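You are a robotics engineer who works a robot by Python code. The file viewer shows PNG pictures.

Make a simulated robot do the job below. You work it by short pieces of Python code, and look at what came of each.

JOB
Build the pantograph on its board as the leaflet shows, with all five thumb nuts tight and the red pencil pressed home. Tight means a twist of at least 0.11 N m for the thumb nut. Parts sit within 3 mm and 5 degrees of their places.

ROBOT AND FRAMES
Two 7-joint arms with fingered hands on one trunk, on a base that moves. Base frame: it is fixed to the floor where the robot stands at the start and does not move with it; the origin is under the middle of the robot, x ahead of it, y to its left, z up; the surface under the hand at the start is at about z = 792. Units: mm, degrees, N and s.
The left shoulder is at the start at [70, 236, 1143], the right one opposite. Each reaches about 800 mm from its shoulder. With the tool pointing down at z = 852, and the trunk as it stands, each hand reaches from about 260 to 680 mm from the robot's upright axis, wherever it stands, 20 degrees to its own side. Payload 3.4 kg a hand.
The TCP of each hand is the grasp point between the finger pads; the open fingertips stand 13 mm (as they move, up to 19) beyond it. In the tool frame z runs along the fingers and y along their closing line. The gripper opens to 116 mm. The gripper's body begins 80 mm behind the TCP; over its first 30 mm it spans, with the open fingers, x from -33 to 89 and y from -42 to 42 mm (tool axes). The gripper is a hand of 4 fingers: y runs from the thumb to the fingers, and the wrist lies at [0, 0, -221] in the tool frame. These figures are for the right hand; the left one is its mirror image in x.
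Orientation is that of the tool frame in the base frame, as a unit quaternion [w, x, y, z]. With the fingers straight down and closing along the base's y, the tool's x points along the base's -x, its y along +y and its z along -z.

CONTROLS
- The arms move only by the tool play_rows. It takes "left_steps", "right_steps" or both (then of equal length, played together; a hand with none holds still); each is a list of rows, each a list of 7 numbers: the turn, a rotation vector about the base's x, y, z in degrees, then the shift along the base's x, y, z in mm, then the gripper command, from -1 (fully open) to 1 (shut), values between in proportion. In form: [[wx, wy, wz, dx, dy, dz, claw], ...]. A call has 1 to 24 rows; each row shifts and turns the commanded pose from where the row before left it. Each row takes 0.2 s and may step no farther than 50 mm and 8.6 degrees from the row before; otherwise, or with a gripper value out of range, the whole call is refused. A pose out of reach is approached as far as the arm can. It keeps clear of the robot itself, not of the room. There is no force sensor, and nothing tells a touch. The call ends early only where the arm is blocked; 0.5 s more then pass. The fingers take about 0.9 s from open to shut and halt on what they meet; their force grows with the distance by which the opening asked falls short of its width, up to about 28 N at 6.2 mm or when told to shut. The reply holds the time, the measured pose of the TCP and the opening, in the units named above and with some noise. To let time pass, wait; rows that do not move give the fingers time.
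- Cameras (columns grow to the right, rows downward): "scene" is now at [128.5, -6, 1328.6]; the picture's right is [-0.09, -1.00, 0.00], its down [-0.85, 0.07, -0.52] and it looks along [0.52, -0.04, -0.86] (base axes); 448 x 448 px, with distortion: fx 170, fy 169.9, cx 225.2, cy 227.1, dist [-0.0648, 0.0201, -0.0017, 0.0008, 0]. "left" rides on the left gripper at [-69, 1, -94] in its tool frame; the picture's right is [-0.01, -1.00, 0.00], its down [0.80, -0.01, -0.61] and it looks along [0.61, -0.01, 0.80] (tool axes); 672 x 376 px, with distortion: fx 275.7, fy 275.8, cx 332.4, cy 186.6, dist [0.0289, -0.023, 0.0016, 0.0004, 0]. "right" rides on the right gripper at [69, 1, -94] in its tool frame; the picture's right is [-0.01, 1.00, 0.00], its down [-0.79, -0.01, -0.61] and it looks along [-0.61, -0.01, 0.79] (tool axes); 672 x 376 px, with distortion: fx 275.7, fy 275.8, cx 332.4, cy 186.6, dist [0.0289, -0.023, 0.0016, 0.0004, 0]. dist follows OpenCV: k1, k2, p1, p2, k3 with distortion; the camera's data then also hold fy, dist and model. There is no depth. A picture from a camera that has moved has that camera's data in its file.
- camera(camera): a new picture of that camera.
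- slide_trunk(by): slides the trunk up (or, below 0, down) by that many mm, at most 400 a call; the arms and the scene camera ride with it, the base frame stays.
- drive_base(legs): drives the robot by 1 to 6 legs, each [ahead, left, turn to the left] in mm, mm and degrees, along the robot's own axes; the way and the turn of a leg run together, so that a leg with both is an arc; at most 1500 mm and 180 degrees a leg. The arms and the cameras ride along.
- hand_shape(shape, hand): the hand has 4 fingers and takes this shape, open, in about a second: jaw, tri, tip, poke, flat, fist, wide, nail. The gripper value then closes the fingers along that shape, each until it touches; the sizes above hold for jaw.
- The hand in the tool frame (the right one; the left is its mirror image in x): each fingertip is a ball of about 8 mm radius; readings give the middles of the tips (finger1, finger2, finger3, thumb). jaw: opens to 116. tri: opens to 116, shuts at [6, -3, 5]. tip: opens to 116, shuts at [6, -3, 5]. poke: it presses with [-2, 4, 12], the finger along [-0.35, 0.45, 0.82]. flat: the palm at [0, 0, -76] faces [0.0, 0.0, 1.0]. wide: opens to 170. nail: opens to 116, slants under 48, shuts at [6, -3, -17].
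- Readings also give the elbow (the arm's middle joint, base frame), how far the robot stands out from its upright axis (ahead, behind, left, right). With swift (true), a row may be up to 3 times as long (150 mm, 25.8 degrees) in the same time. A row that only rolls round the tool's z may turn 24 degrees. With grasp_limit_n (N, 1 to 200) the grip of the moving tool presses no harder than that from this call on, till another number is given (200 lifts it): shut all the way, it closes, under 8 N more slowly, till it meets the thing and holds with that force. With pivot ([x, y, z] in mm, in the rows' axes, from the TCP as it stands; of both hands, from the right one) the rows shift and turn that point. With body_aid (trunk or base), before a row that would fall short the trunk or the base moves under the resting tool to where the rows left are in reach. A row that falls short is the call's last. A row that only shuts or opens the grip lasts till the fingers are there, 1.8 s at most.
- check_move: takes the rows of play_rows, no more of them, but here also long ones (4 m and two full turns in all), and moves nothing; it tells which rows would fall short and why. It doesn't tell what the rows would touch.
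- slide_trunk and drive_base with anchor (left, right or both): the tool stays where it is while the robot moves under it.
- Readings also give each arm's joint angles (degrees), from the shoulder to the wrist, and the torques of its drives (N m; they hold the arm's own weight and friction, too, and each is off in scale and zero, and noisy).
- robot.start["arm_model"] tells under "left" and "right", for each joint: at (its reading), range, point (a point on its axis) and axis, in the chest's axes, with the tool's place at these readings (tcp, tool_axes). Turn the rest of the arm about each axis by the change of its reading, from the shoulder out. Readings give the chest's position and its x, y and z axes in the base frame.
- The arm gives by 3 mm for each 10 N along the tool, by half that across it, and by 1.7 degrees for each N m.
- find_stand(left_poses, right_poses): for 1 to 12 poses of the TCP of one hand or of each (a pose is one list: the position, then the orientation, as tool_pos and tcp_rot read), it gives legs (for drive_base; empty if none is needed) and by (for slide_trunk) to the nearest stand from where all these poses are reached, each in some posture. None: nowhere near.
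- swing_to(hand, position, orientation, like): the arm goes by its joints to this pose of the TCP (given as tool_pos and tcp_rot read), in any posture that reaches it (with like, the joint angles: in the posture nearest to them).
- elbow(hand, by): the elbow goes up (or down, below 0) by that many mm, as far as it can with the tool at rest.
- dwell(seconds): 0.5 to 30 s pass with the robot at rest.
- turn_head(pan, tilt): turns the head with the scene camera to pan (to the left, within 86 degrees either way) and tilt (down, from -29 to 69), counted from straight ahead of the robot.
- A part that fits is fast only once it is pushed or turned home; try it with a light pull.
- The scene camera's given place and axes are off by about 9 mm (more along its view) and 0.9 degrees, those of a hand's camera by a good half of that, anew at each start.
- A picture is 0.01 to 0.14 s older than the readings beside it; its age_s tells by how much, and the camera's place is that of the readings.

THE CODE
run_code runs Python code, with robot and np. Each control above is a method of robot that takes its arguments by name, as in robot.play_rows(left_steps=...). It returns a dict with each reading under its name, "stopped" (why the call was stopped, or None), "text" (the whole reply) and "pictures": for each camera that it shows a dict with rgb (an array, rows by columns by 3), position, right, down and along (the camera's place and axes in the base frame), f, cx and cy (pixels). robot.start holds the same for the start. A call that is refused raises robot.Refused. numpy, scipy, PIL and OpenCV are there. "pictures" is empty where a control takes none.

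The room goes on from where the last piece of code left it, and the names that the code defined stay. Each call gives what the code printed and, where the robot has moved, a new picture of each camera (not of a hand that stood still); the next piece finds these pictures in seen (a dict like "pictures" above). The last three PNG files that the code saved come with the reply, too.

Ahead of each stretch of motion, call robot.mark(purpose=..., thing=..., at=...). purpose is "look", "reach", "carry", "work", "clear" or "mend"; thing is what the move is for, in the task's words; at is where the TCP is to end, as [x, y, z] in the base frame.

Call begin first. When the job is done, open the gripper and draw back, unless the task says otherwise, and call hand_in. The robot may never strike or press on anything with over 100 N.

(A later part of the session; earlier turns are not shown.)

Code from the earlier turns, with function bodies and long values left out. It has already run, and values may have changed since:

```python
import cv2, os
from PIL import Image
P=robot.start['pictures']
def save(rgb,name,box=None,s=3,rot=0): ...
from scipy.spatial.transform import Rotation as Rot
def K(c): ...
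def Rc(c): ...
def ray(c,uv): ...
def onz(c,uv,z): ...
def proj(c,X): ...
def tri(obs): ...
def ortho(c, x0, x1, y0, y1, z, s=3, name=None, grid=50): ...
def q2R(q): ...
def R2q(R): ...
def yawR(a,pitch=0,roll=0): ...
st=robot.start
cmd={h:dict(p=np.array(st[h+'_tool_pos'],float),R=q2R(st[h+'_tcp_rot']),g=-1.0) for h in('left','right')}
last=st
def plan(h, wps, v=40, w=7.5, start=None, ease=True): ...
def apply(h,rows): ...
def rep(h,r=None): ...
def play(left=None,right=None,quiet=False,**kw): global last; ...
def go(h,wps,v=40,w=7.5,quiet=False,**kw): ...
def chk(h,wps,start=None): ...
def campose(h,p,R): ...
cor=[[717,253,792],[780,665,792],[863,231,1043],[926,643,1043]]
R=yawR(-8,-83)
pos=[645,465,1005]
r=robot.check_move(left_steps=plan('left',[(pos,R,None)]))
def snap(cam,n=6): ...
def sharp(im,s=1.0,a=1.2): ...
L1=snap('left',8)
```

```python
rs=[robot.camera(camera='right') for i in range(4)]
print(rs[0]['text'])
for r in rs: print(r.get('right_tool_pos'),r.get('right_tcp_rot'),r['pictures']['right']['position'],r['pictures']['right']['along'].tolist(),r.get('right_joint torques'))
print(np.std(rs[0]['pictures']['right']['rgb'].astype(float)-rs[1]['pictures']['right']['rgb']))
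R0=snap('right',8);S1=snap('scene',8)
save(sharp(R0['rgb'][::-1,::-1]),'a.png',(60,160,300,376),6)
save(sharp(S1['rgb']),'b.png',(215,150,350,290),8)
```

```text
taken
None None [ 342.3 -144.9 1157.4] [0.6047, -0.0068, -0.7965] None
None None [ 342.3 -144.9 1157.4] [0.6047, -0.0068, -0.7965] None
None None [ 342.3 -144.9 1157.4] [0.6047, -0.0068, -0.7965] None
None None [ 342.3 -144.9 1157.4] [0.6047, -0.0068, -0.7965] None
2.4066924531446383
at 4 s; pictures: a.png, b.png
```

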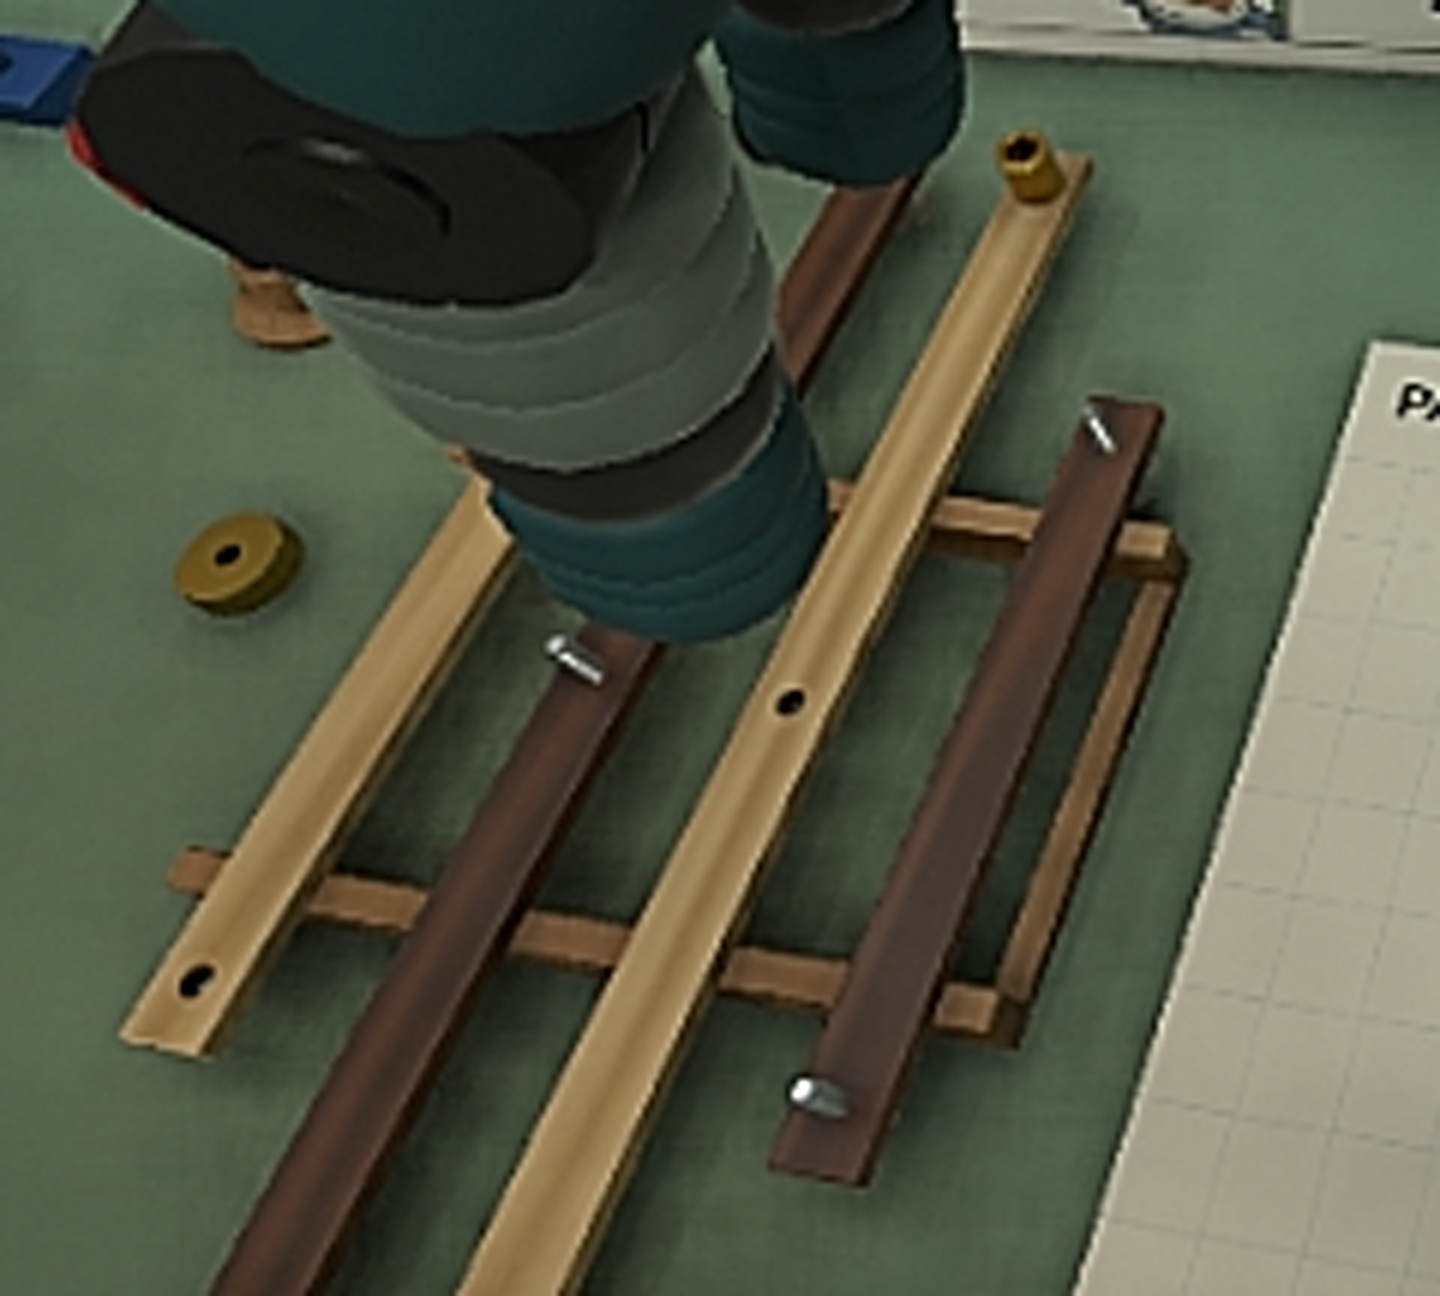

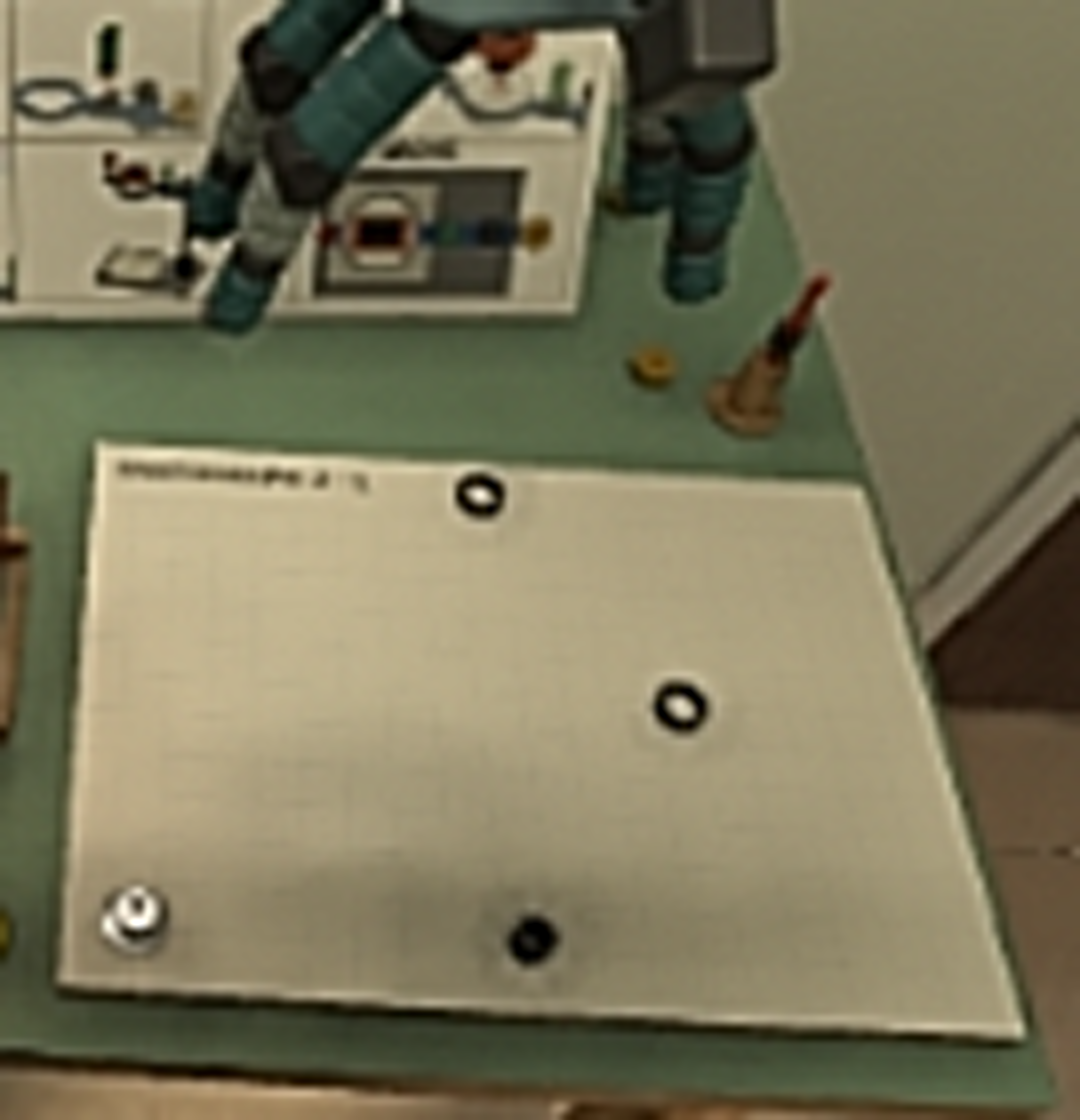

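```python
def G(w): return float(1-w/58.)
W=[([420,-110,1010],yawR(55),G(70)),([435,-20,965],yawR(115),G(34)),([440,85,900],yawR(172.5),G(30)),([440,88,825],None,None)]
print(robot.check_move(right_steps=plan('right',W,v=60,w=20))['text'])
# arm model
AM=st['arm_model']
def fk(h,q):
    m=AM[h];R=Rot.identity();t=np.zeros(3)
    for i in range(7):
        a=np.array(m['axis'][i]);p=np.array(m['point'][i]);Ri=Rot.from_rotvec(a/np.linalg.norm(a)*(q[i]-m['at'][i]),degrees=True)
        t=t+R.apply(p-Ri.apply(p));R=R*Ri
    return R.apply(m['tcp'])+t,R*Rot.from_matrix(np.array(m['tool_axes']).T)
print(fk('left',last['left_joint angles'])[0]+last['chest position'],last['left_tool_pos'])
print(last['text'])
```

```text
every row is in reach
right fingertips at the last pose, as now bent (base frame): [[450.0, 19.0, 820.0], [412.0, 24.0, 820.0], [429.0, 155.0, 820.0], [467.0, 150.0, 820.0]]
[ 643.6  463.2 1011.3] [647.8, 462.7, 1007.4]
time_s: 4.0
left_tool_pos: [647.8, 462.7, 1007.4]
left_tcp_rot: [0.659, 0.05, 0.749, -0.046]
left_gripper_width: 116.1
left_shape: jaw
left_fingertips: [[-18.8, 65.9, 4.7], [18.8, 65.3, 5.5], [18.6, -66.2, 4.6], [-19.2, -66.2, 4.5]]
left_joint angles: [27.3, 77.1, -36.5, 88.7, -145.1, -2.3, -46.4]
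left_joint torques: [6.75, 8.13, 7.66, 1.1, 0.13, -0.8, -0.08]
left_elbow: [126.1, 496.6, 1086.3]
right_tool_pos: [411.4, -145.8, 1062.2]
right_tcp_rot: [-0.001, 0.0, 1.0, -0.001]
right_gripper_width: 115.7
right_shape: jaw
right_fingertips: [[19.4, 67.1, 5.7], [-19.2, 66.1, 5.2], [-18.7, -65.8, 4.7], [18.4, -66.6, 4.4]]
right_joint angles: [88.5, 41.1, -62.8, 110.4, -81.5, 114.9, 161.0]
right_joint torques: [11.24, 1.03, 7.2, -0.9, 0.03, 0.04, 0.08]
right_elbow: [294.1, -394.7, 1154.0]
left joints allow a turn about the tool's z of: [140.0, -260.0]
trunk travel left (down, up): [-650.0, 290.0]
robot x, y, heading: [1.1, -0.6, 0.2]
stands out: [673.0, 263.0, 569.0, 467.0]
chest position: [2.4, 0.9, 1146.1]
chest axes: [[1.0, 0.0, -0.0025], [0.0, 1.0, -0.001], [0.0025, 0.001, 1.0]]
head pan, tilt: [-4.9, 58.7]
at 4 s; pictures: scene
```

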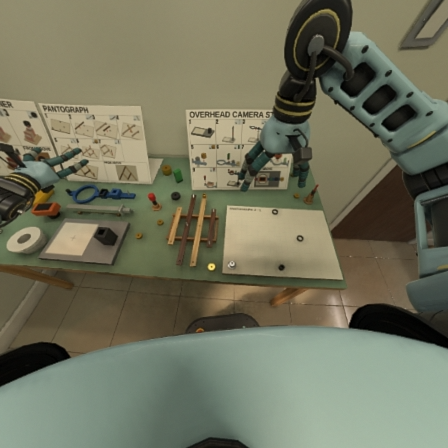

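```python
V={}
def view(name,h='right',n=6):
    c=snap(h,n); c['hand']=h
    c['tp']=np.array(last[h+'_tool_pos'],float);c['tR']=q2R(last[h+'_tcp_rot']);c['cp']=cmd[h]['p'].copy();c['cR']=cmd[h]['R']
    c['J']=last[h+'_joint angles'];c['tips']=np.array(last[h+'_fingertips'])
    V[name]=c; return c
view('r0')
robot.mark(purpose='reach',thing='dark long bar',at=[440,88,820])
go('right',W[:1],v=45,w=8.3);view('r1')
go('right',W[1:2],v=45,w=8.3);view('r2')
go('right',W[2:3],v=45,w=8.3);view('r3')
for k,n in zip(['r1','r2','r3'],'abc'): save(V[k]['rgb'],n+'.png',None,2)
```

```text
right t 6.7 pos [ 419.7 -109.8 1009.3] err [-0.3  0.2 -0.7] rerr [-0.2  0.  -0.1] w 69.7 J [ 93.4  38.8 -78.6 110.3 -82.9 101.7 107.5] T [12.42, 1.48, 8.03, -0.99, 0.09, 0.17, 0.02] stop None
right t 9.0 pos [433.5 -20.  965. ] err [-1.5  0.   0. ] rerr [0.3 0.1 0. ] w 34.5 J [ 89.2  21.2 -82.1  98.2 -89.7  97.3  51.9] T [13.39, 1.09, 7.98, -0.33, 0.02, 0.08, 0.02] stop None
right t 11.0 pos [439.7  86.1 899. ] err [-0.3  1.1 -1. ] rerr [ 0.1  0.4 -0.1] w 30.5 J [ 84.9  -0.1 -88.6  76.9 -95.   90.1  -5.5] T [13.68, -1.0, 7.52, 0.68, -0.07, 0.04, 0.01] stop None
at 11 s; pictures: scene, right, a.png, b.png, c.png
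```

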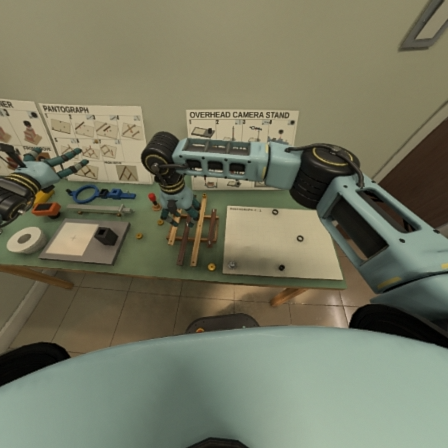

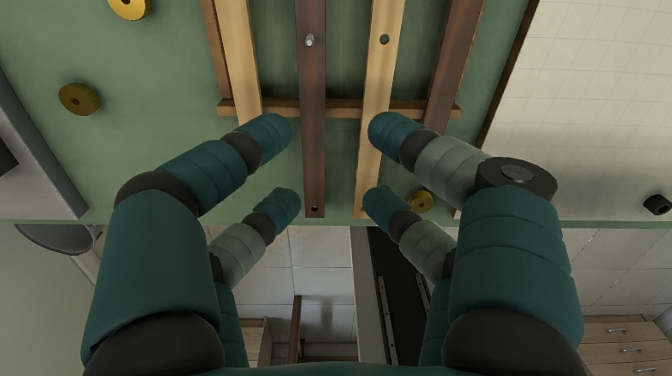

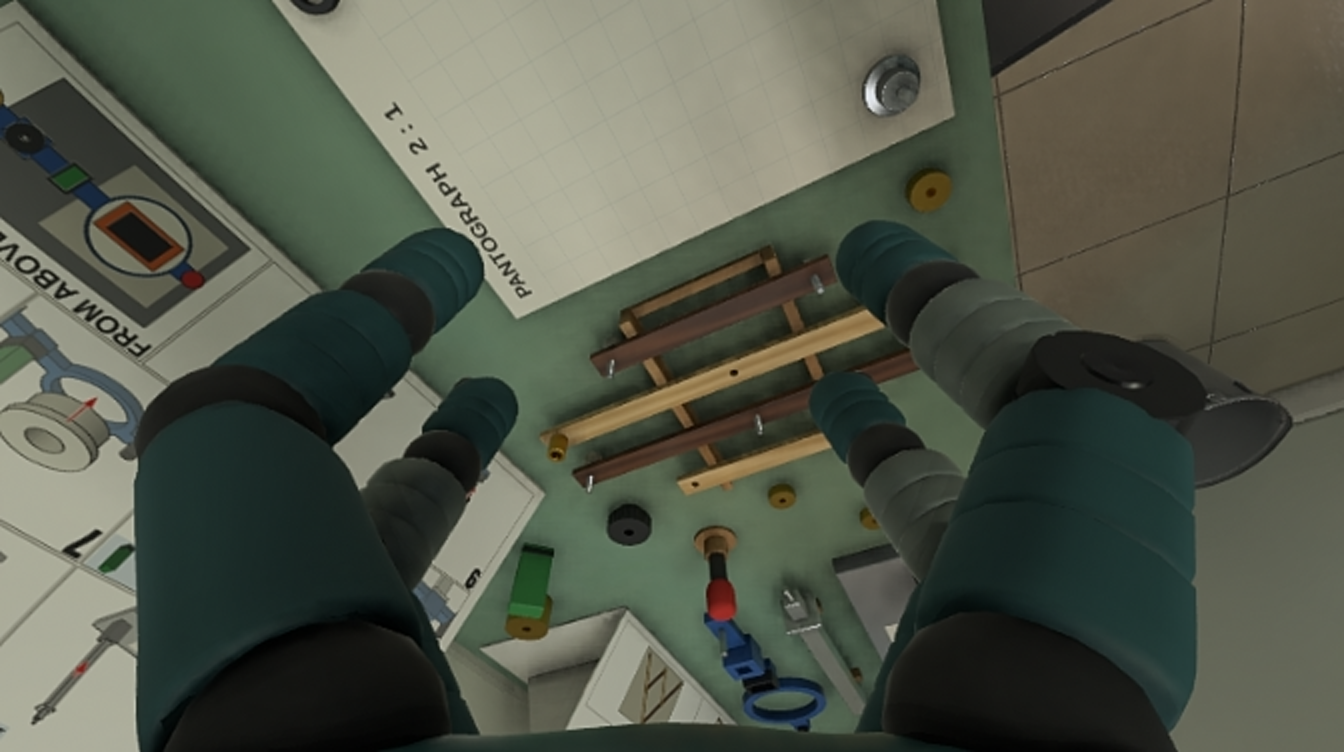

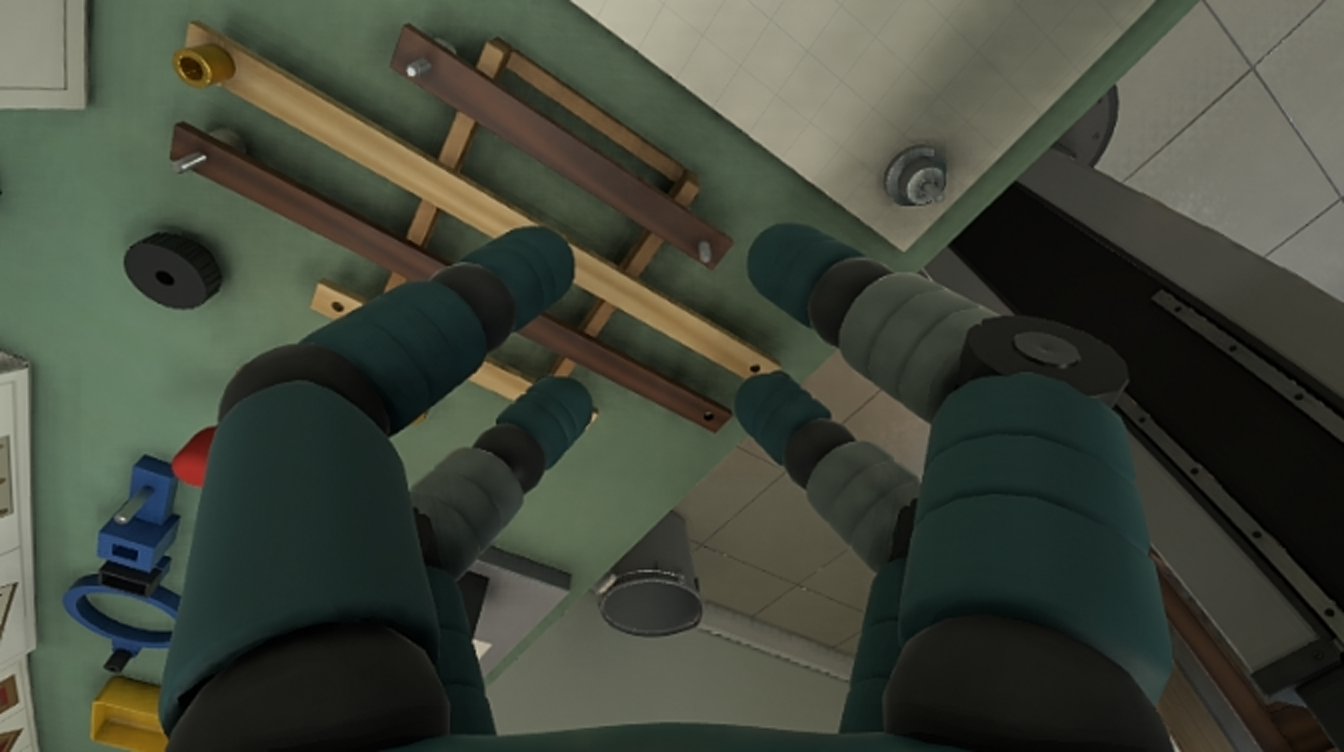

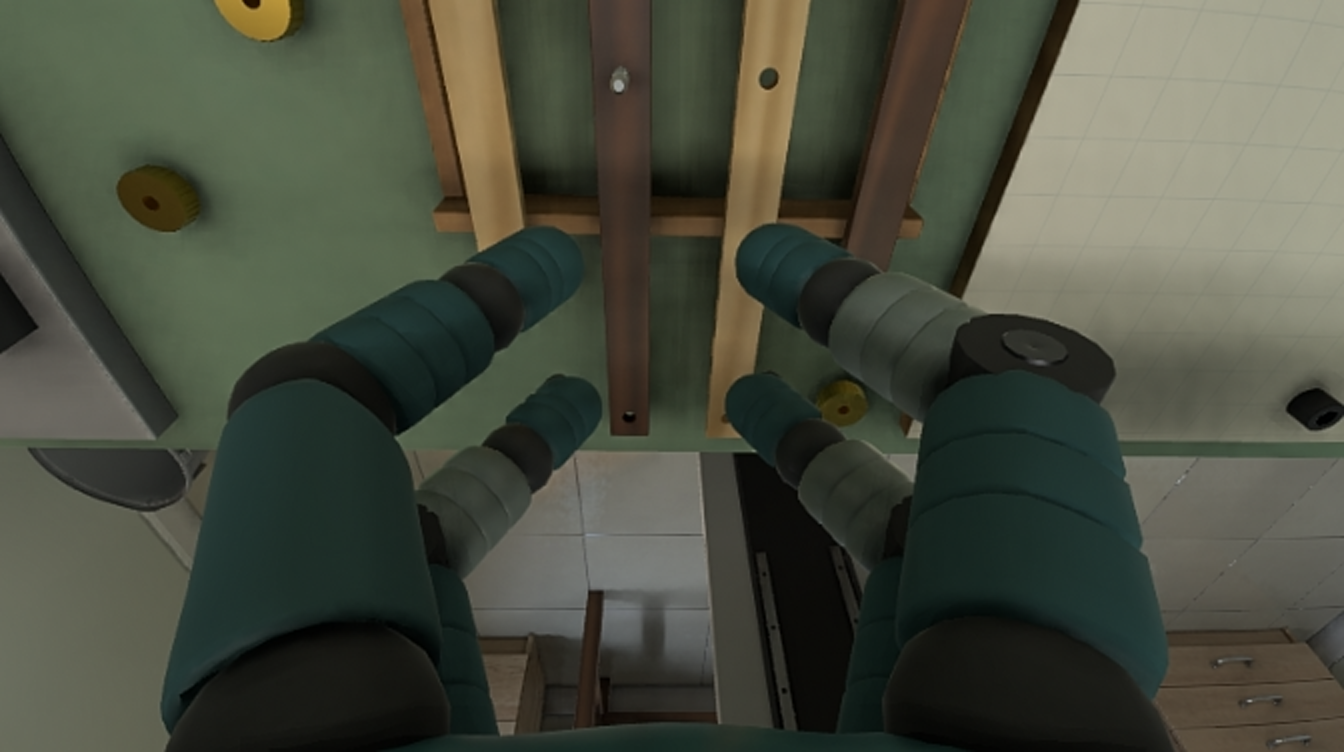

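```python
def gray(c): return cv2.cvtColor(c['rgb'],cv2.COLOR_RGB2GRAY).astype('f4')
def blob(c,uv,r=4,sign=1):
    g=c['rgb'].astype('f4').sum(2)*sign;u,v=uv
    for it in range(5):
        x0,y0=int(round(u)),int(round(v));ys,xs=np.mgrid[max(y0-r-1,0):y0+r+2,max(x0-r-1,0):x0+r+2]
        pa=g[ys,xs];d=np.hypot(xs-u,ys-v);bg=np.percentile(pa[(d>r-.7)&(d<r+.7)],35);mn=pa[d<r].min()
        w=np.clip((bg-pa)/(bg-mn)-.2,0,.5)*(d<r);u,v=(w*xs).sum()/w.sum(),(w*ys).sum()/w.sum()
    return np.array([u,v])
def sheet(items,name='a.png',r=14,s=8,cols=6):
    ims=[]
    for lab,c,pts in items:
        pts=np.atleast_2d(pts);x0,y0=np.round(pts[0]).astype(int)
        im=cv2.copyMakeBorder(c['rgb'],r+60,r+60,r+60,r+60,cv2.BORDER_CONSTANT)[y0+60:y0+61+2*r,x0+60:x0+61+2*r]
        im=np.clip(im.astype('f4')*(230/max(np.percentile(im,98),60)),0,255).astype('u1')
        im=cv2.resize(im,None,fx=s,fy=s,interpolation=cv2.INTER_CUBIC)
        for p in pts: cv2.drawMarker(im,(int(round((p[0]-x0+r+.5)*s-.5)),int(round((p[1]-y0+r+.5)*s-.5))),(255,0,0),cv2.MARKER_CROSS,7,1)
        cv2.putText(im,lab,(2,12),0,.45,(255,255,0),1);ims.append(im)
    while len(ims)%cols: ims.append(np.zeros_like(ims[0]))
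    Image.fromarray(np.vstack([np.hstack(ims[i:i+cols]) for i in range(0,len(ims),cols)])).save(name)
h2=lambda U,W_:((U+.5)/2-.5,(W_+.5)/2-.5)
r2_=lambda U,W_:(671-((U+.5)/2-.5),375-((W_+.5)/2-.5))
OBS={}
def addb(v,name,uv,r=4): OBS[(v,name)]=blob(V[v],uv,r)
def addc(v,name,uv,w=4): OBS[(v,name)]=cv2.cornerSubPix(gray(V[v]),np.array([[uv]],'f4'),(w,w),(-1,-1),(3,50,1e-3))[0,0].astype(float)
addb('r0','LLmid',r2_(382,555),3);addb('r0','LSnear',r2_(184,647));addb('r0','N2',r2_(196,506),3);addb('r0','N1',r2_(51,581),3);addb('r0','N4',r2_(959,400),3);addc('r0','FL',r2_(576,435))
addb('r1','LLmid',h2(734,372),3);addb('r1','LSfar',h2(695,484),3);addb('r1','N2',h2(782,496),3);addb('r1','N3',h2(931,192));addc('r1','FL',h2(516,318));addc('r1','NL',h2(954,118));addb('r1','blk',h2(629,532))
addb('r2','LSfar',h2(338,306));addb('r2','LLnear',h2(755,368));addb('r2','DLnear',h2(709,415));addc('r2','NL',h2(904,250));addb('r2','blk',h2(164,277),6)
addb('r3','LLmid',h2(768,78),7);addb('r3','DLnear',h2(629,416),5);addb('r3','N3',h2(845,409));addb('r3','N1',h2(151,203),6)
sheet([(v+n,V[v],p) for (v,n),p in OBS.items()])
def hp(im,s=6,k=6):
    g=cv2.cvtColor(im,cv2.COLOR_RGB2GRAY).astype('f4');b=cv2.GaussianBlur(g,(0,0),s);return np.clip(128+k*150*(g-b)/(b+5),0,255).astype('u1')
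ims=[hp(ortho(V[k],230,580,-440,0,802,1.8,grid=0)) for k in('r0','r1','r2','r3')]
Image.fromarray(np.vstack([np.hstack(ims[:2]),np.hstack(ims[2:])])).save('b.png')
```

```text
at 11 s; pictures: a.png, b.png
```

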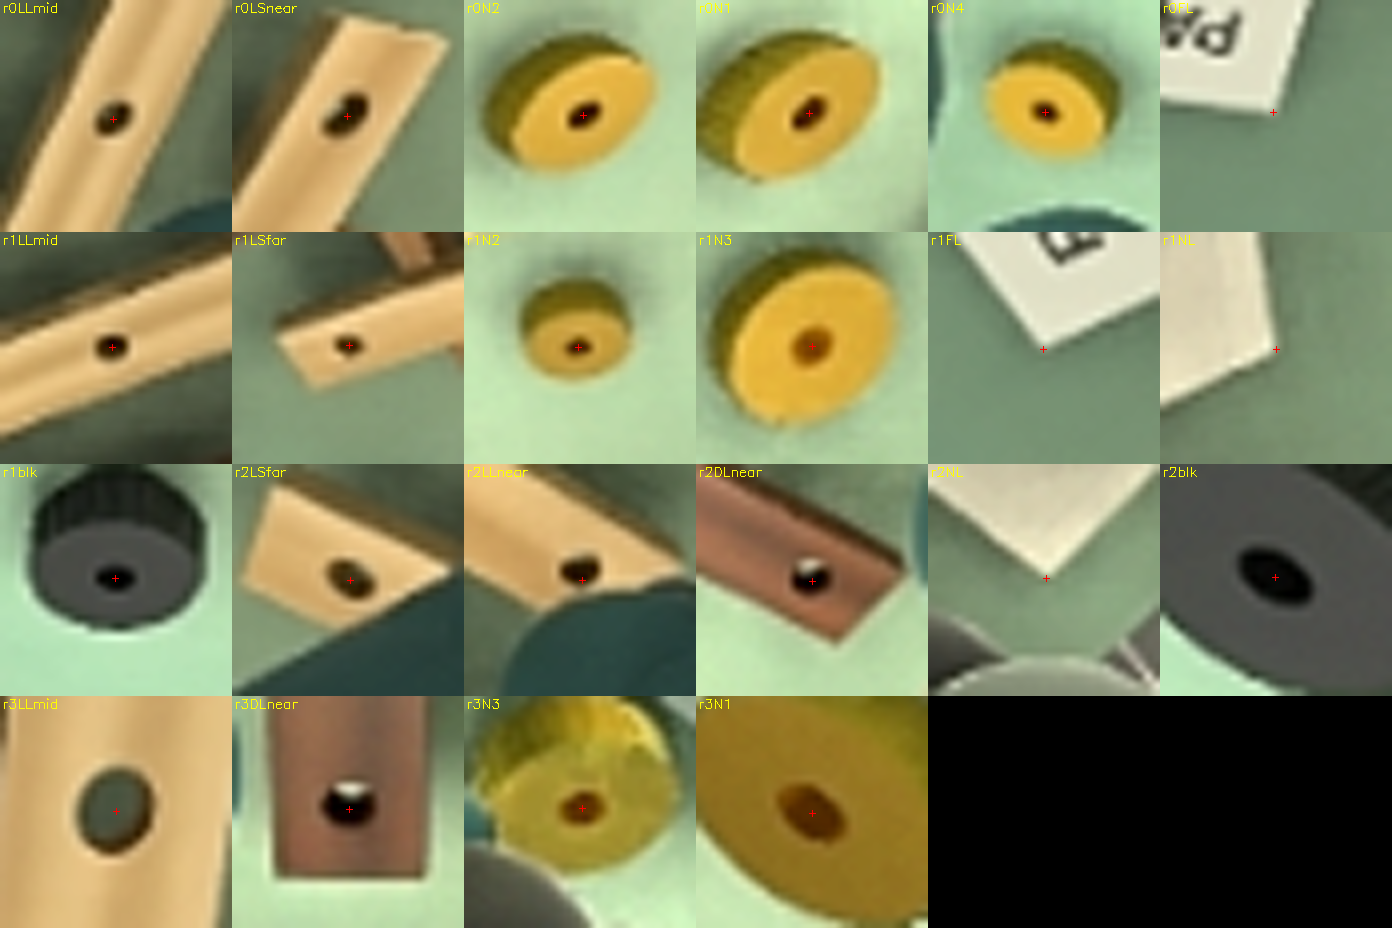

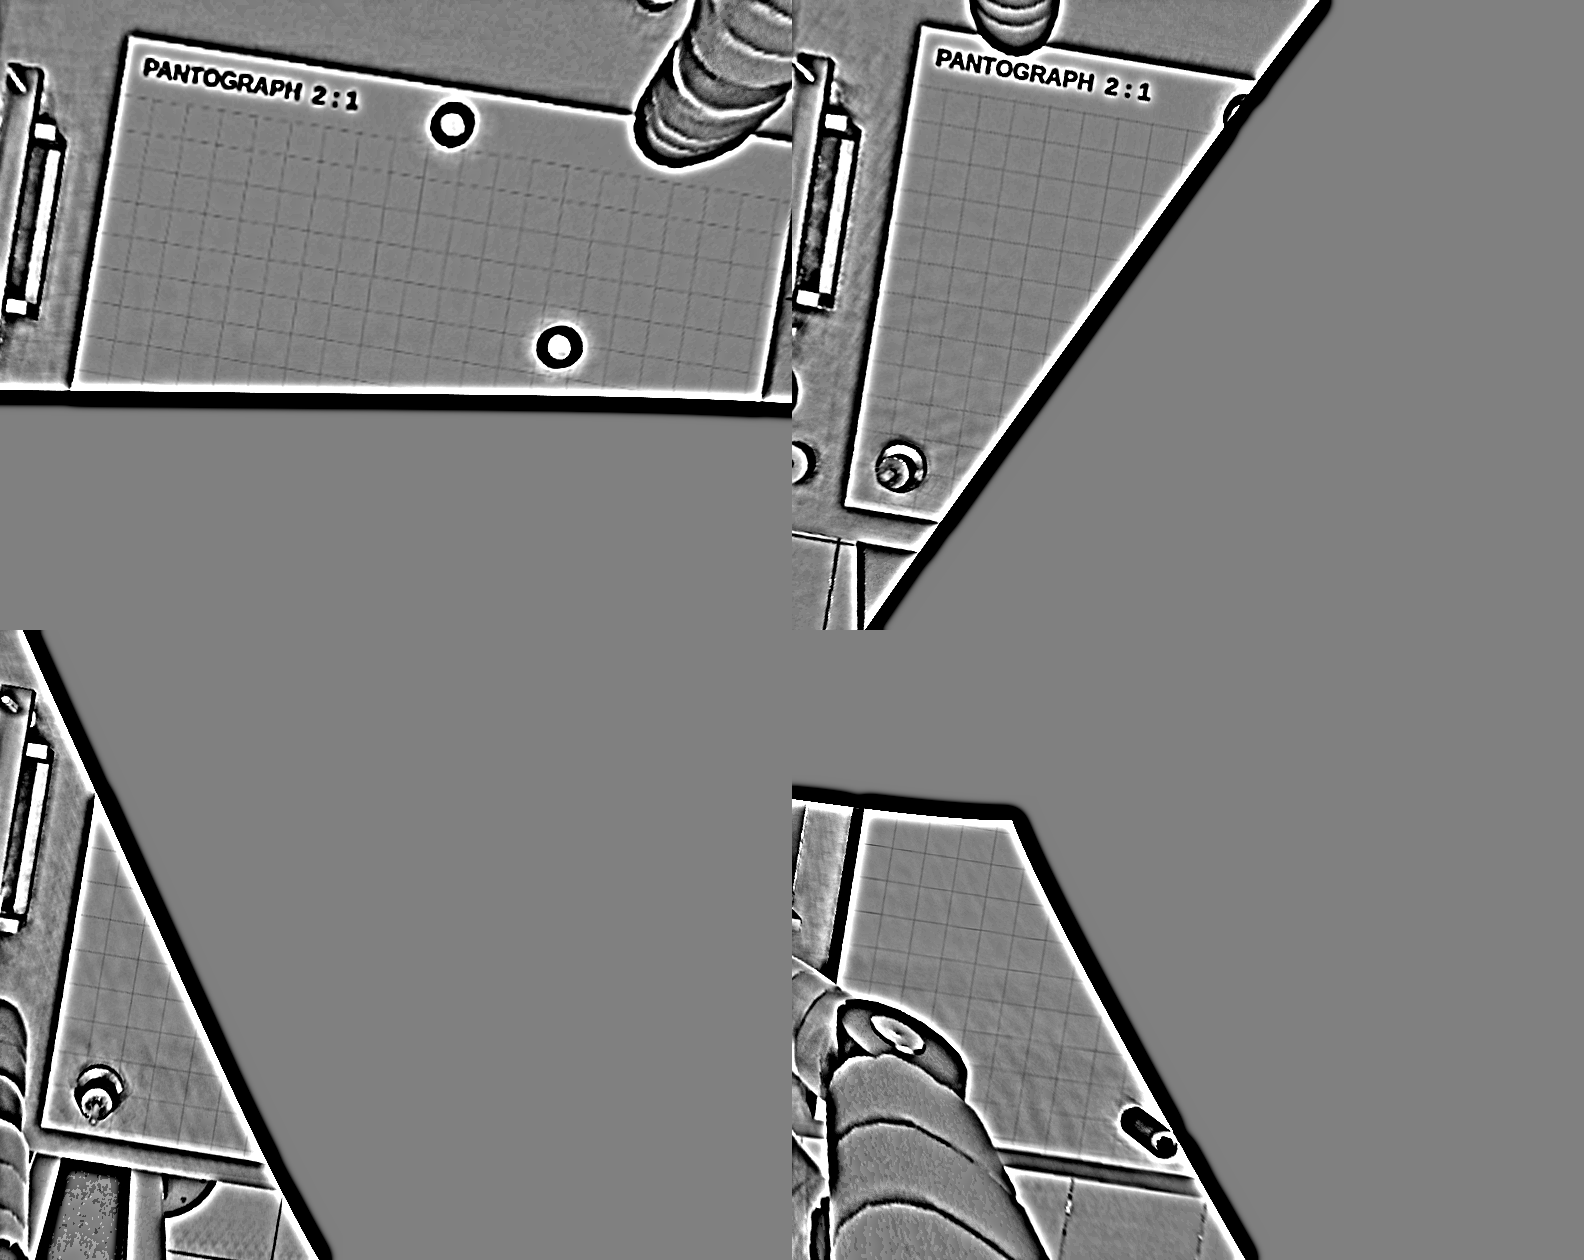

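```python
from scipy.optimize import least_squares
np.set_printoptions(precision=2,suppress=True,linewidth=170)
def nominal(vs):
    Rm=Rot.concatenate([c['tR'].inv()*Rot.from_matrix(Rc(c).T) for c in vs]).mean()
    pm=np.mean([c['tR'].inv().apply(c['position']-c['tp']) for c in vs],0); return pm,Rm
NOM={'right':nominal([V[k] for k in('r0','r1','r2','r3')])}
print(NOM['right'][0],[c['tR'].inv().apply(c['position']-c['tp']) for c in V.values()])
MNT={'right':np.zeros(6),'left':np.zeros(6)}
def toolpose(c,d=None):
    d=c.get('d',np.zeros(6)) if d is None else d
    R=Rot.from_matrix(Rc(c).T)*NOM[c['hand']][1].inv()
    return c['tp']+d[:3],Rot.from_rotvec(d[3:],degrees=True)*R
def mountpose(h,m=None):
    m=MNT[h] if m is None else m
    return NOM[h][0]+m[:3],Rot.from_rotvec(m[3:],degrees=True)*NOM[h][1]
def cam(c,m=None,d=None):
    if isinstance(c,str): c=V[c]
    p,R=toolpose(c,d);pm,Rm=mountpose(c['hand'],m)
    M=(R*Rm).as_matrix();o=dict(c);o['position']=p+R.apply(pm);o['right'],o['down'],o['along']=M.T;return o
def tcam(c):
    if isinstance(c,str): c=V[c]
    pm,Rm=mountpose(c['hand']);o=dict(c);o['position']=pm;o['right'],o['down'],o['along']=Rm.as_matrix().T;return o
def pr(c,X):
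    Y=(np.atleast_2d(X)-c['position'])@np.array([c['right'],c['down'],c['along']]).T
    x=Y[:,0]/Y[:,2];y=Y[:,1]/Y[:,2];k1,k2,p1,p2,k3=c['dist'];r2=x*x+y*y;f=1+k1*r2+k2*r2*r2
    return np.stack([(x*f+2*p1*x*y+p2*(r2+2*x*x))*c['f']+c['cx'],(y*f+p1*(r2+2*y*y)+2*p2*x*y)*c['fy']+c['cy']],1)
del OBS[('r2','LLnear')]
OBS[('r2','DLnear')]+=[-.1,-.5];OBS[('r3','DLnear')]+=[0,-.7]
PT={}
GRID={}  # view -> (ij, uv)
BRD=np.array([0,0,802,-8.,20,20]) # origin x,y,z, yaw, pitch u, pitch v
def gridpt(ij,b=None):
    b=BRD if b is None else b;a=np.radians(b[3]);ij=np.atleast_2d(ij)
    u=ij[:,0]*b[4];v=ij[:,1]*b[5]
    return np.stack([b[0]+u*np.cos(a)-v*np.sin(a),b[1]+u*np.sin(a)+v*np.cos(a),np.full(len(u),b[2])],1)
def BA(views,hands=('right',),verbose=True):
    global BRD
    names=sorted({n for (v,n) in OBS if v in views and sum((w,n) in OBS for w in views)>1})
    for n in names:
        if n not in PT: PT[n]=tri([(cam(v),OBS[(v,n)]) for v in views if (v,n) in OBS])[0]
    x0=np.concatenate([MNT['right'],MNT['left'],BRD]+[V[v].get('d',np.zeros(6)) for v in views]+[PT[n] for n in names]);B0=BRD.copy()
    def un(x): return {'right':x[:6],'left':x[6:12]},x[12:18],x[18:18+6*len(views)].reshape(-1,6),x[18+6*len(views):].reshape(-1,3)
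    def f(x,det=False):
        m,b,d,X=un(x);r=[m[h]/np.array([3,3,3,.4,.4,.4]) for h in m]+[(b-B0)/100,(d/np.array([.6,.6,.6,.13,.13,.13])).ravel()];D={}
        for i,v in enumerate(views):
            c=cam(v,m[V[v]['hand']],d[i]);ix=[j for j,n in enumerate(names) if (v,n) in OBS]
            if ix:
                e=pr(c,X[ix])-np.array([OBS[(v,names[j])] for j in ix]);r.append(e.ravel()/.3);D[v]={names[j]:e[k].round(1).tolist() for k,j in enumerate(ix)}
            if v in GRID:
                e=pr(c,gridpt(GRID[v][0],b))-GRID[v][1];r.append(e.ravel()/.4);D[v+'g']=(len(e),e.std().round(2))
        return D if det else np.concatenate(r)
    s=least_squares(f,x0,loss='soft_l1',f_scale=2,x_scale='jac');m,b,d,X=un(s.x)
    for h in m: MNT[h]=m[h].copy()
    BRD=b.copy()
    for i,v in enumerate(views): V[v]['d']=d[i].copy()
    for j,n in enumerate(names): PT[n]=X[j].copy()
    sd=np.sqrt(np.diag(np.linalg.inv(s.jac.T@s.jac)))
    print('mount',MNT,'sd',sd[:12]);print('board',BRD,sd[12:18])
    if verbose:
        for v in views: print(v,V[v]['d'])
        print({n:PT[n].round(1).tolist() for n in names});print(f(s.x,True))
BA(['r0','r1','r2','r3'])
```

```text
[ 69.82   0.24 -94.98] [array([ 69.29,   0.71, -95.06]), array([ 70.78,  -0.3 , -95.21]), array([ 68.99,  -0.58, -94.78]), array([ 70.22,   1.12, -94.87])]
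mount {'right': array([-1.84,  0.89,  0.01, -0.57,  0.05,  0.02]), 'left': array([ 0.,  0.,  0., -0., -0., -0.])} sd [1.45 1.56 3.   0.17 0.22 0.34 3.   3.   3.   0.4  0.4  0.4 ]
board [ -0.  -0. 802.  -8.  20.  20.] [100. 100. 100. 100. 100. 100.]
r0 [ 0.11  0.05  0.16  0.06 -0.04 -0.02]
r1 [-0.1  -0.17 -0.21 -0.06  0.04  0.01]
r2 [-0.02  0.18  0.    0.01 -0.01 -0.01]
r3 [ 0.01 -0.06  0.05 -0.01  0.01  0.  ]
{'DLnear': [338.9, 115.0, 802.9], 'FL': [566.3, -66.0, 794.7], 'LLmid': [471.2, 47.4, 805.3], 'LSfar': [551.8, 119.7, 810.4], 'N1': [459.9, 272.2, 791.6], 'N2': [513.4, 199.5, 791.5], 'N3': [317.6, 13.0, 791.2], 'NL': [294.1, -20.8, 793.6], 'blk': [629.4, 135.1, 812.2]}
{'r0': {'FL': [0.0, 0.1], 'LLmid': [-0.0, -0.0], 'N1': [0.0, 0.0], 'N2': [0.0, 0.1]}, 'r1': {'FL': [0.0, -0.0], 'LLmid': [0.0, 0.0], 'LSfar': [-0.1, -0.1], 'N2': [0.0, -0.1], 'N3': [0.0, 0.0], 'NL': [-0.0, -0.0], 'blk': [0.0, 0.0]}, 'r2': {'DLnear': [-0.0, -0.1], 'LSfar': [0.0, 0.1], 'NL': [0.0, 0.1], 'blk': [-0.0, -0.0]}, 'r3': {'DLnear': [-0.0, 0.1], 'LLmid': [0.0, -0.0], 'N1': [0.0, -0.0], 'N3': [0.0, -0.0]}}
at 11 s; pictures: none, as the robot has not moved
```

```python
def toolpose(c,d=None):
    d=c.get('d',np.zeros(6)) if d is None else d
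    if 'R0' not in c:
        R=Rot.from_matrix(Rc(c).T)*NOM[c['hand']][1].inv()
        c['R0']=Rot.concatenate([R,c['tR']]).mean(weights=[.6,.4]); c['p0']=.6*c['tp']+.4*(c['position']-c['R0'].apply(NOM[c['hand']][0]))
    return c['p0']+d[:3],Rot.from_rotvec(d[3:],degrees=True)*c['R0']
for k,c in V.items():
    toolpose(c);print(k,(Rot.from_matrix(Rc(c).T)*NOM['right'][1].inv()*c['tR'].inv()).as_rotvec(degrees=True),c['p0']-c['cp'],(c['R0']*c['cR'].inv()).as_rotvec(degrees=True))
def sample(c,X,img=None):
    uv=pr(c,X.reshape(-1,3));Y=(X.reshape(-1,3)-c['position'])@c['along'];dd=np.linalg.norm(X.reshape(-1,3)-c['position'],axis=1)
    uv[Y<.55*dd]=-20
    img=c['rgb'] if img is None else img
    return cv2.remap(img,uv[:,0].reshape(X.shape[:2]).astype('f4'),uv[:,1].reshape(X.shape[:2]).astype('f4'),cv2.INTER_CUBIC)
def bortho(c,u0,u1,v0,v1,s=2,z=None,img=None):
    us=np.arange(u1,u0,-1/s);vs=np.arange(v1,v0,-1/s);U,W_=np.meshgrid(us,vs,indexing='ij');a=np.radians(BRD[3])
    X=np.stack([BRD[0]+U*np.cos(a)-W_*np.sin(a),BRD[1]+U*np.sin(a)+W_*np.cos(a),np.full(U.shape,BRD[2] if z is None else z)],-1)
    return sample(c,X,img)
BRD=np.array([294.1,-20.8,794,-9.2,20,20])
ims=[hp(bortho(cam(k),-20,290,-400,20,1.8)) for k in('r0','r1','r2','r3')]
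ims=[cv2.cvtColor(i,cv2.COLOR_GRAY2RGB) for i in ims]
for im in ims:
    for i in range(15):
        for j in range(21): cv2.circle(im,(int(round((20+20*j)*1.8)),int(round((290-20*i)*1.8))),1,(255,0,0),-1)
Image.fromarray(np.vstack([np.hstack(ims[:2]),np.hstack(ims[2:])])).save('b.png')
```

```text
r0 [-0.01  0.01 -0.03] [-0.09  1.17 -0.67] [-0.12  0.   -0.02]
r1 [ 0.06 -0.11  0.01] [-0.3  -0.21 -0.57] [-0.12 -0.02 -0.12]
r2 [-0.14  0.03  0.02] [-1.36  0.38 -0.11] [0.23 0.09 0.02]
r3 [ 0.02 -0.   -0.  ] [-0.19  0.74 -1.04] [ 0.16  0.45 -0.07]
at 11 s; pictures: b.png
```

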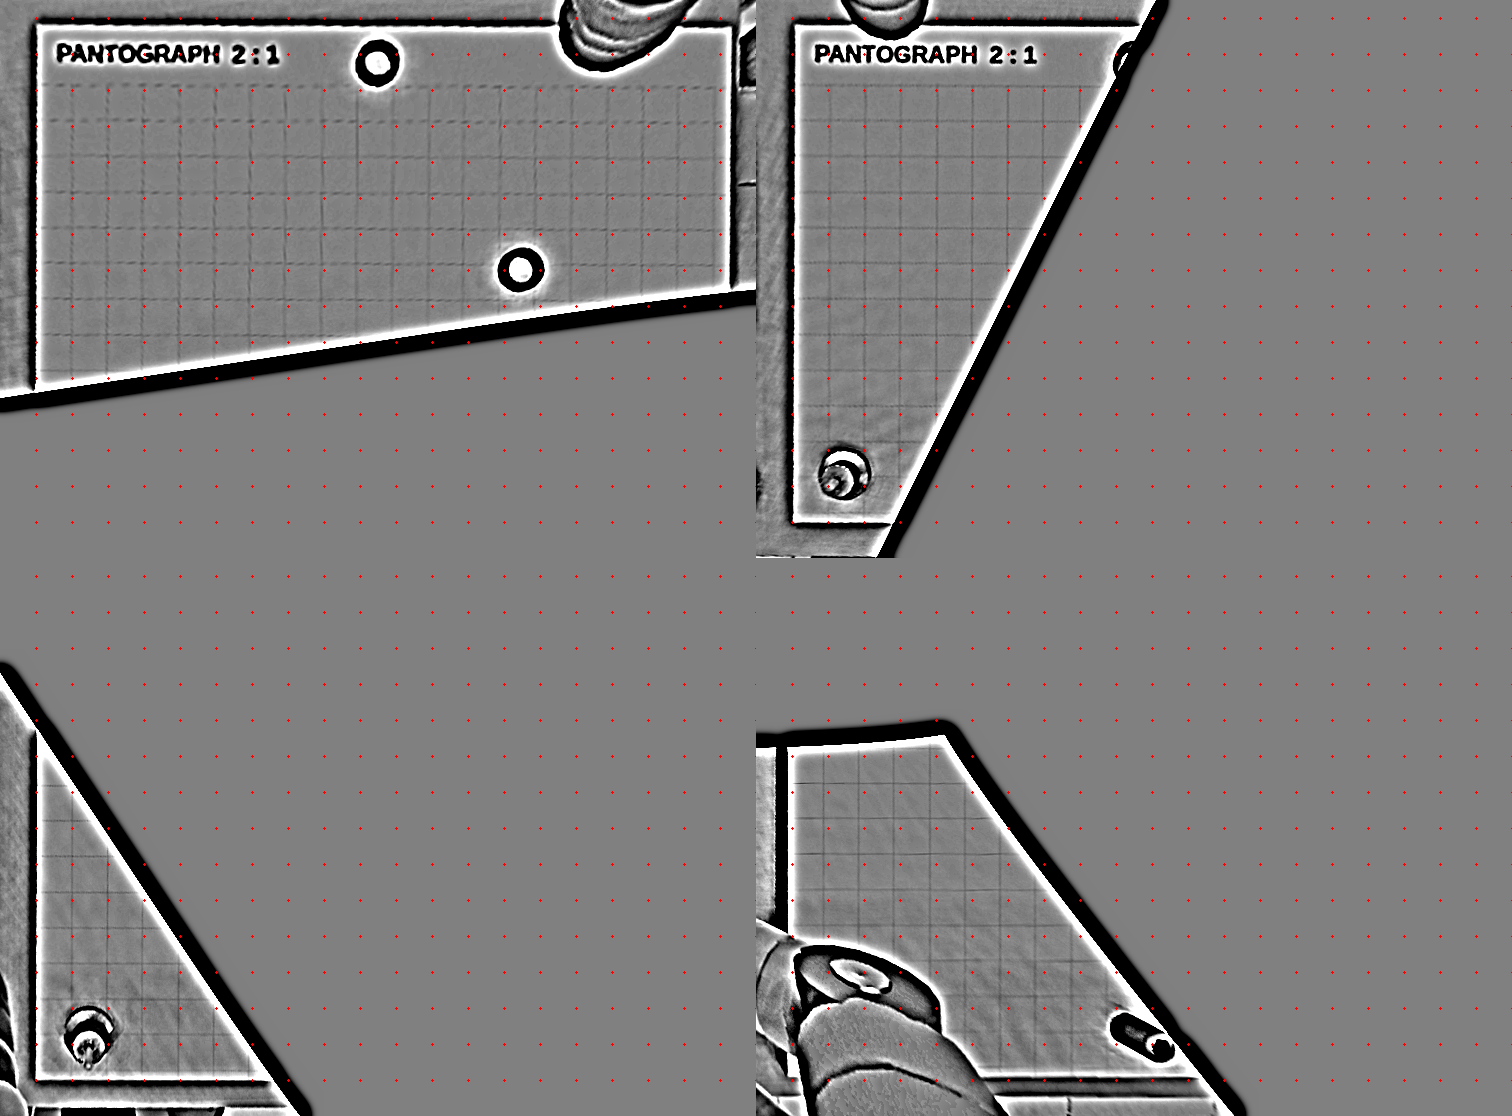

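```python
def detgrid(name,rng=3.0,half=8,c=None,thr=.012):
    c=c or cam(name);g=V[name]['rgb'][:,:,0].astype('f4');s=4;ij=[];uv=[];a=np.radians(BRD[3])
    eu=np.array([np.cos(a),np.sin(a),0]);ev=np.array([-np.sin(a),np.cos(a),0]);t=np.arange(-half*s,half*s+1)/s
    for i in range(1,13):
        for j in range(-18,0):
            X0=gridpt([i,j])[0];X=X0+t[:,None,None]*eu+t[None,:,None]*ev
            if (X0-c['position'])@c['along']<.6*np.linalg.norm(X0-c['position']): continue
            q=pr(c,X[[0,0,-1,-1],[0,-1,0,-1]])
            if q[:,0].min()<1 or q[:,0].max()>670 or q[:,1].min()<1 or q[:,1].max()>374: continue
            p=sample(c,X,g);m=p.mean()
            if m<55 or (p.max()-p.min())/m>.33: continue
            col=V[name]['rgb'][int(q[:,1].mean()),int(q[:,0].mean())].astype(float)
            if col[0]<.86*col[1] or col[2]<.68*col[1]: continue
            off=[]
            for prof in(p.mean(1)/m,p.mean(0)/m):
                d=ndi.gaussian_filter1d(prof,1.8*s,mode='nearest')-ndi.gaussian_filter1d(prof,.45*s,mode='nearest')
                w=np.abs(t)<=rng;k=np.argmax(np.where(w,d,-9))
                other=np.abs(d[(np.abs(t-t[k])>3)&(np.abs(t)<half-1.5)]).max()
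                if d[k]<thr*.4 or d[k]<1.8*other or abs(t[k])>=rng: break
                off.append(t[k]+.5*(d[k-1]-d[k+1])/(d[k-1]-2*d[k]+d[k+1])/s)
            if len(off)==2: ij.append([i,j]);uv.append(pr(c,X0+off[0]*eu+off[1]*ev)[0])
    if len(ij)>=3: GRID[name]=(np.array(ij),np.array(uv))
    return len(ij)
import scipy.ndimage as ndi
a=np.radians(-9.2);BRD=np.array([294.1+4.8*np.cos(a),-20.8+4.8*np.sin(a),794,-9.2,19.8,19.8])
for it in range(2):
    print([detgrid(k) for k in('r0','r1','r2','r3')]);BA(['r0','r1','r2','r3'],verbose=it==1)
```

```text
[114, 55, 15, 12]
mount {'right': array([-2.32,  0.37,  0.01, -0.57,  0.14, -0.04]), 'left': array([-0.,  0.,  0.,  0., -0.,  0.])} sd [0.89 0.77 3.   0.09 0.12 0.3  3.   3.   3.   0.4  0.4  0.4 ]
board [298.79 -20.38 790.6   -9.34  20.    19.99] [0.59 0.64 3.3  0.31 0.09 0.09]
[113, 55, 15, 38]
mount {'right': array([-2.26,  0.26,  0.02, -0.59,  0.14, -0.04]), 'left': array([-0.,  0.,  0.,  0.,  0., -0.])} sd [0.85 0.76 3.   0.08 0.11 0.3  3.   3.   3.   0.4  0.4  0.4 ]
board [298.76 -20.4  790.5   -9.36  20.01  19.99] [0.58 0.62 3.29 0.31 0.09 0.09]
r0 [ 0.09 -0.07  0.2   0.05 -0.03  0.01]
r1 [-0.28  0.05 -0.15 -0.02  0.03  0.06]
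r2 [ 0.29  0.18 -0.02  0.02 -0.03 -0.02]
r3 [-0.09 -0.15 -0.03 -0.02 -0.02 -0.05]
{'DLnear': [340.4, 114.7, 804.0], 'FL': [566.5, -66.1, 794.0], 'LLmid': [471.1, 47.4, 804.7], 'LSfar': [555.0, 125.6, 803.7], 'N1': [459.6, 273.4, 790.1], 'N2': [513.3, 200.3, 790.2], 'N3': [317.3, 12.9, 790.3], 'NL': [292.6, -19.2, 789.2], 'blk': [636.7, 144.3, 802.6]}
{'r0': {'FL': [0.0, 0.1], 'LLmid': [-0.0, -0.0], 'N1': [-0.0, -0.0], 'N2': [0.0, 0.0]}, 'r0g': (113, np.float64(0.19)), 'r1': {'FL': [0.0, -0.1], 'LLmid': [0.0, 0.0], 'LSfar': [0.0, 0.0], 'N2': [0.0, -0.0], 'N3': [0.0, 0.0], 'NL': [0.0, 0.0], 'blk': [0.1, 0.0]}, 'r1g': (55, np.float64(0.18)), 'r2': {'DLnear': [0.0, 0.0], 'LSfar': [-0.0, -0.0], 'NL': [-0.0, -0.0], 'blk': [-0.0, -0.0]}, 'r2g': (15, np.float64(0.22)), 'r3': {'DLnear': [0.0, -0.0], 'LLmid': [0.0, -0.0], 'N1': [-0.0, 0.0], 'N3': [0.0, -0.0]}, 'r3g': (38, np.float64(0.24))}
at 11 s; pictures: none, as the robot has not moved
```

```python
BRD[4:]=20
def sph(c,X,r,n=60):
    d=X-c['position'];D=np.linalg.norm(d);d/=D;e1=np.cross(d,[0,1,0.1]);e1/=np.linalg.norm(e1);e2=np.cross(d,e1);t=np.linspace(0,2*np.pi,n)
    rr=r*np.sqrt(1-(r/D)**2);return pr(c,X-d*r*r/D+rr*(np.cos(t)[:,None]*e1+np.sin(t)[:,None]*e2))
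def overlay(c,curves,box,s=4,name=None,gain=1.,dots=()):
    x0,y0,x1,y1=box;im=np.clip(c['rgb'][y0:y1,x0:x1].astype('f4')*gain,0,255).astype('u1');im=cv2.resize(im,None,fx=s,fy=s,interpolation=cv2.INTER_CUBIC)
    cols=[(255,0,0),(0,255,255),(255,255,0),(255,0,255),(0,255,0),(80,80,255)]
    for cv in curves:
        col=(255,0,0)
        if isinstance(cv,tuple): cv,ci=cv;col=cols[ci]
        q=((np.array(cv)-[x0,y0]+.5)*s-.5)
        if len(q)==1: cv2.drawMarker(im,tuple(np.round(q[0]).astype(int).tolist()),col,cv2.MARKER_CROSS,9,1)
        else: cv2.polylines(im,[np.round(q*16).astype(np.int32)],False,col,1,cv2.LINE_AA,4)
    if name: Image.fromarray(im).save(name)
    return im
ims=[]
for k in('r0','r1','r3'):
    c=tcam(k);print(V[k]['tips'].tolist());ims.append(overlay(c,[sph(c,t,8) for t in V[k]['tips']],(120,100,540,240),3.6,gain=1.8))
Image.fromarray(np.vstack(ims)).save('a.png')
```

```text
[[19.4, 67.1, 5.7], [-19.2, 66.1, 5.2], [-18.7, -65.8, 4.7], [18.4, -66.6, 4.4]]
[[19.1, 43.8, 5.5], [-19.0, 42.6, 5.5], [-18.7, -43.2, 5.2], [19.5, -42.8, 3.7]]
[[19.2, 22.8, 4.0], [-18.4, 23.0, 4.0], [-19.7, -23.2, 4.1], [18.7, -22.3, 4.9]]
at 11 s; pictures: a.png
```

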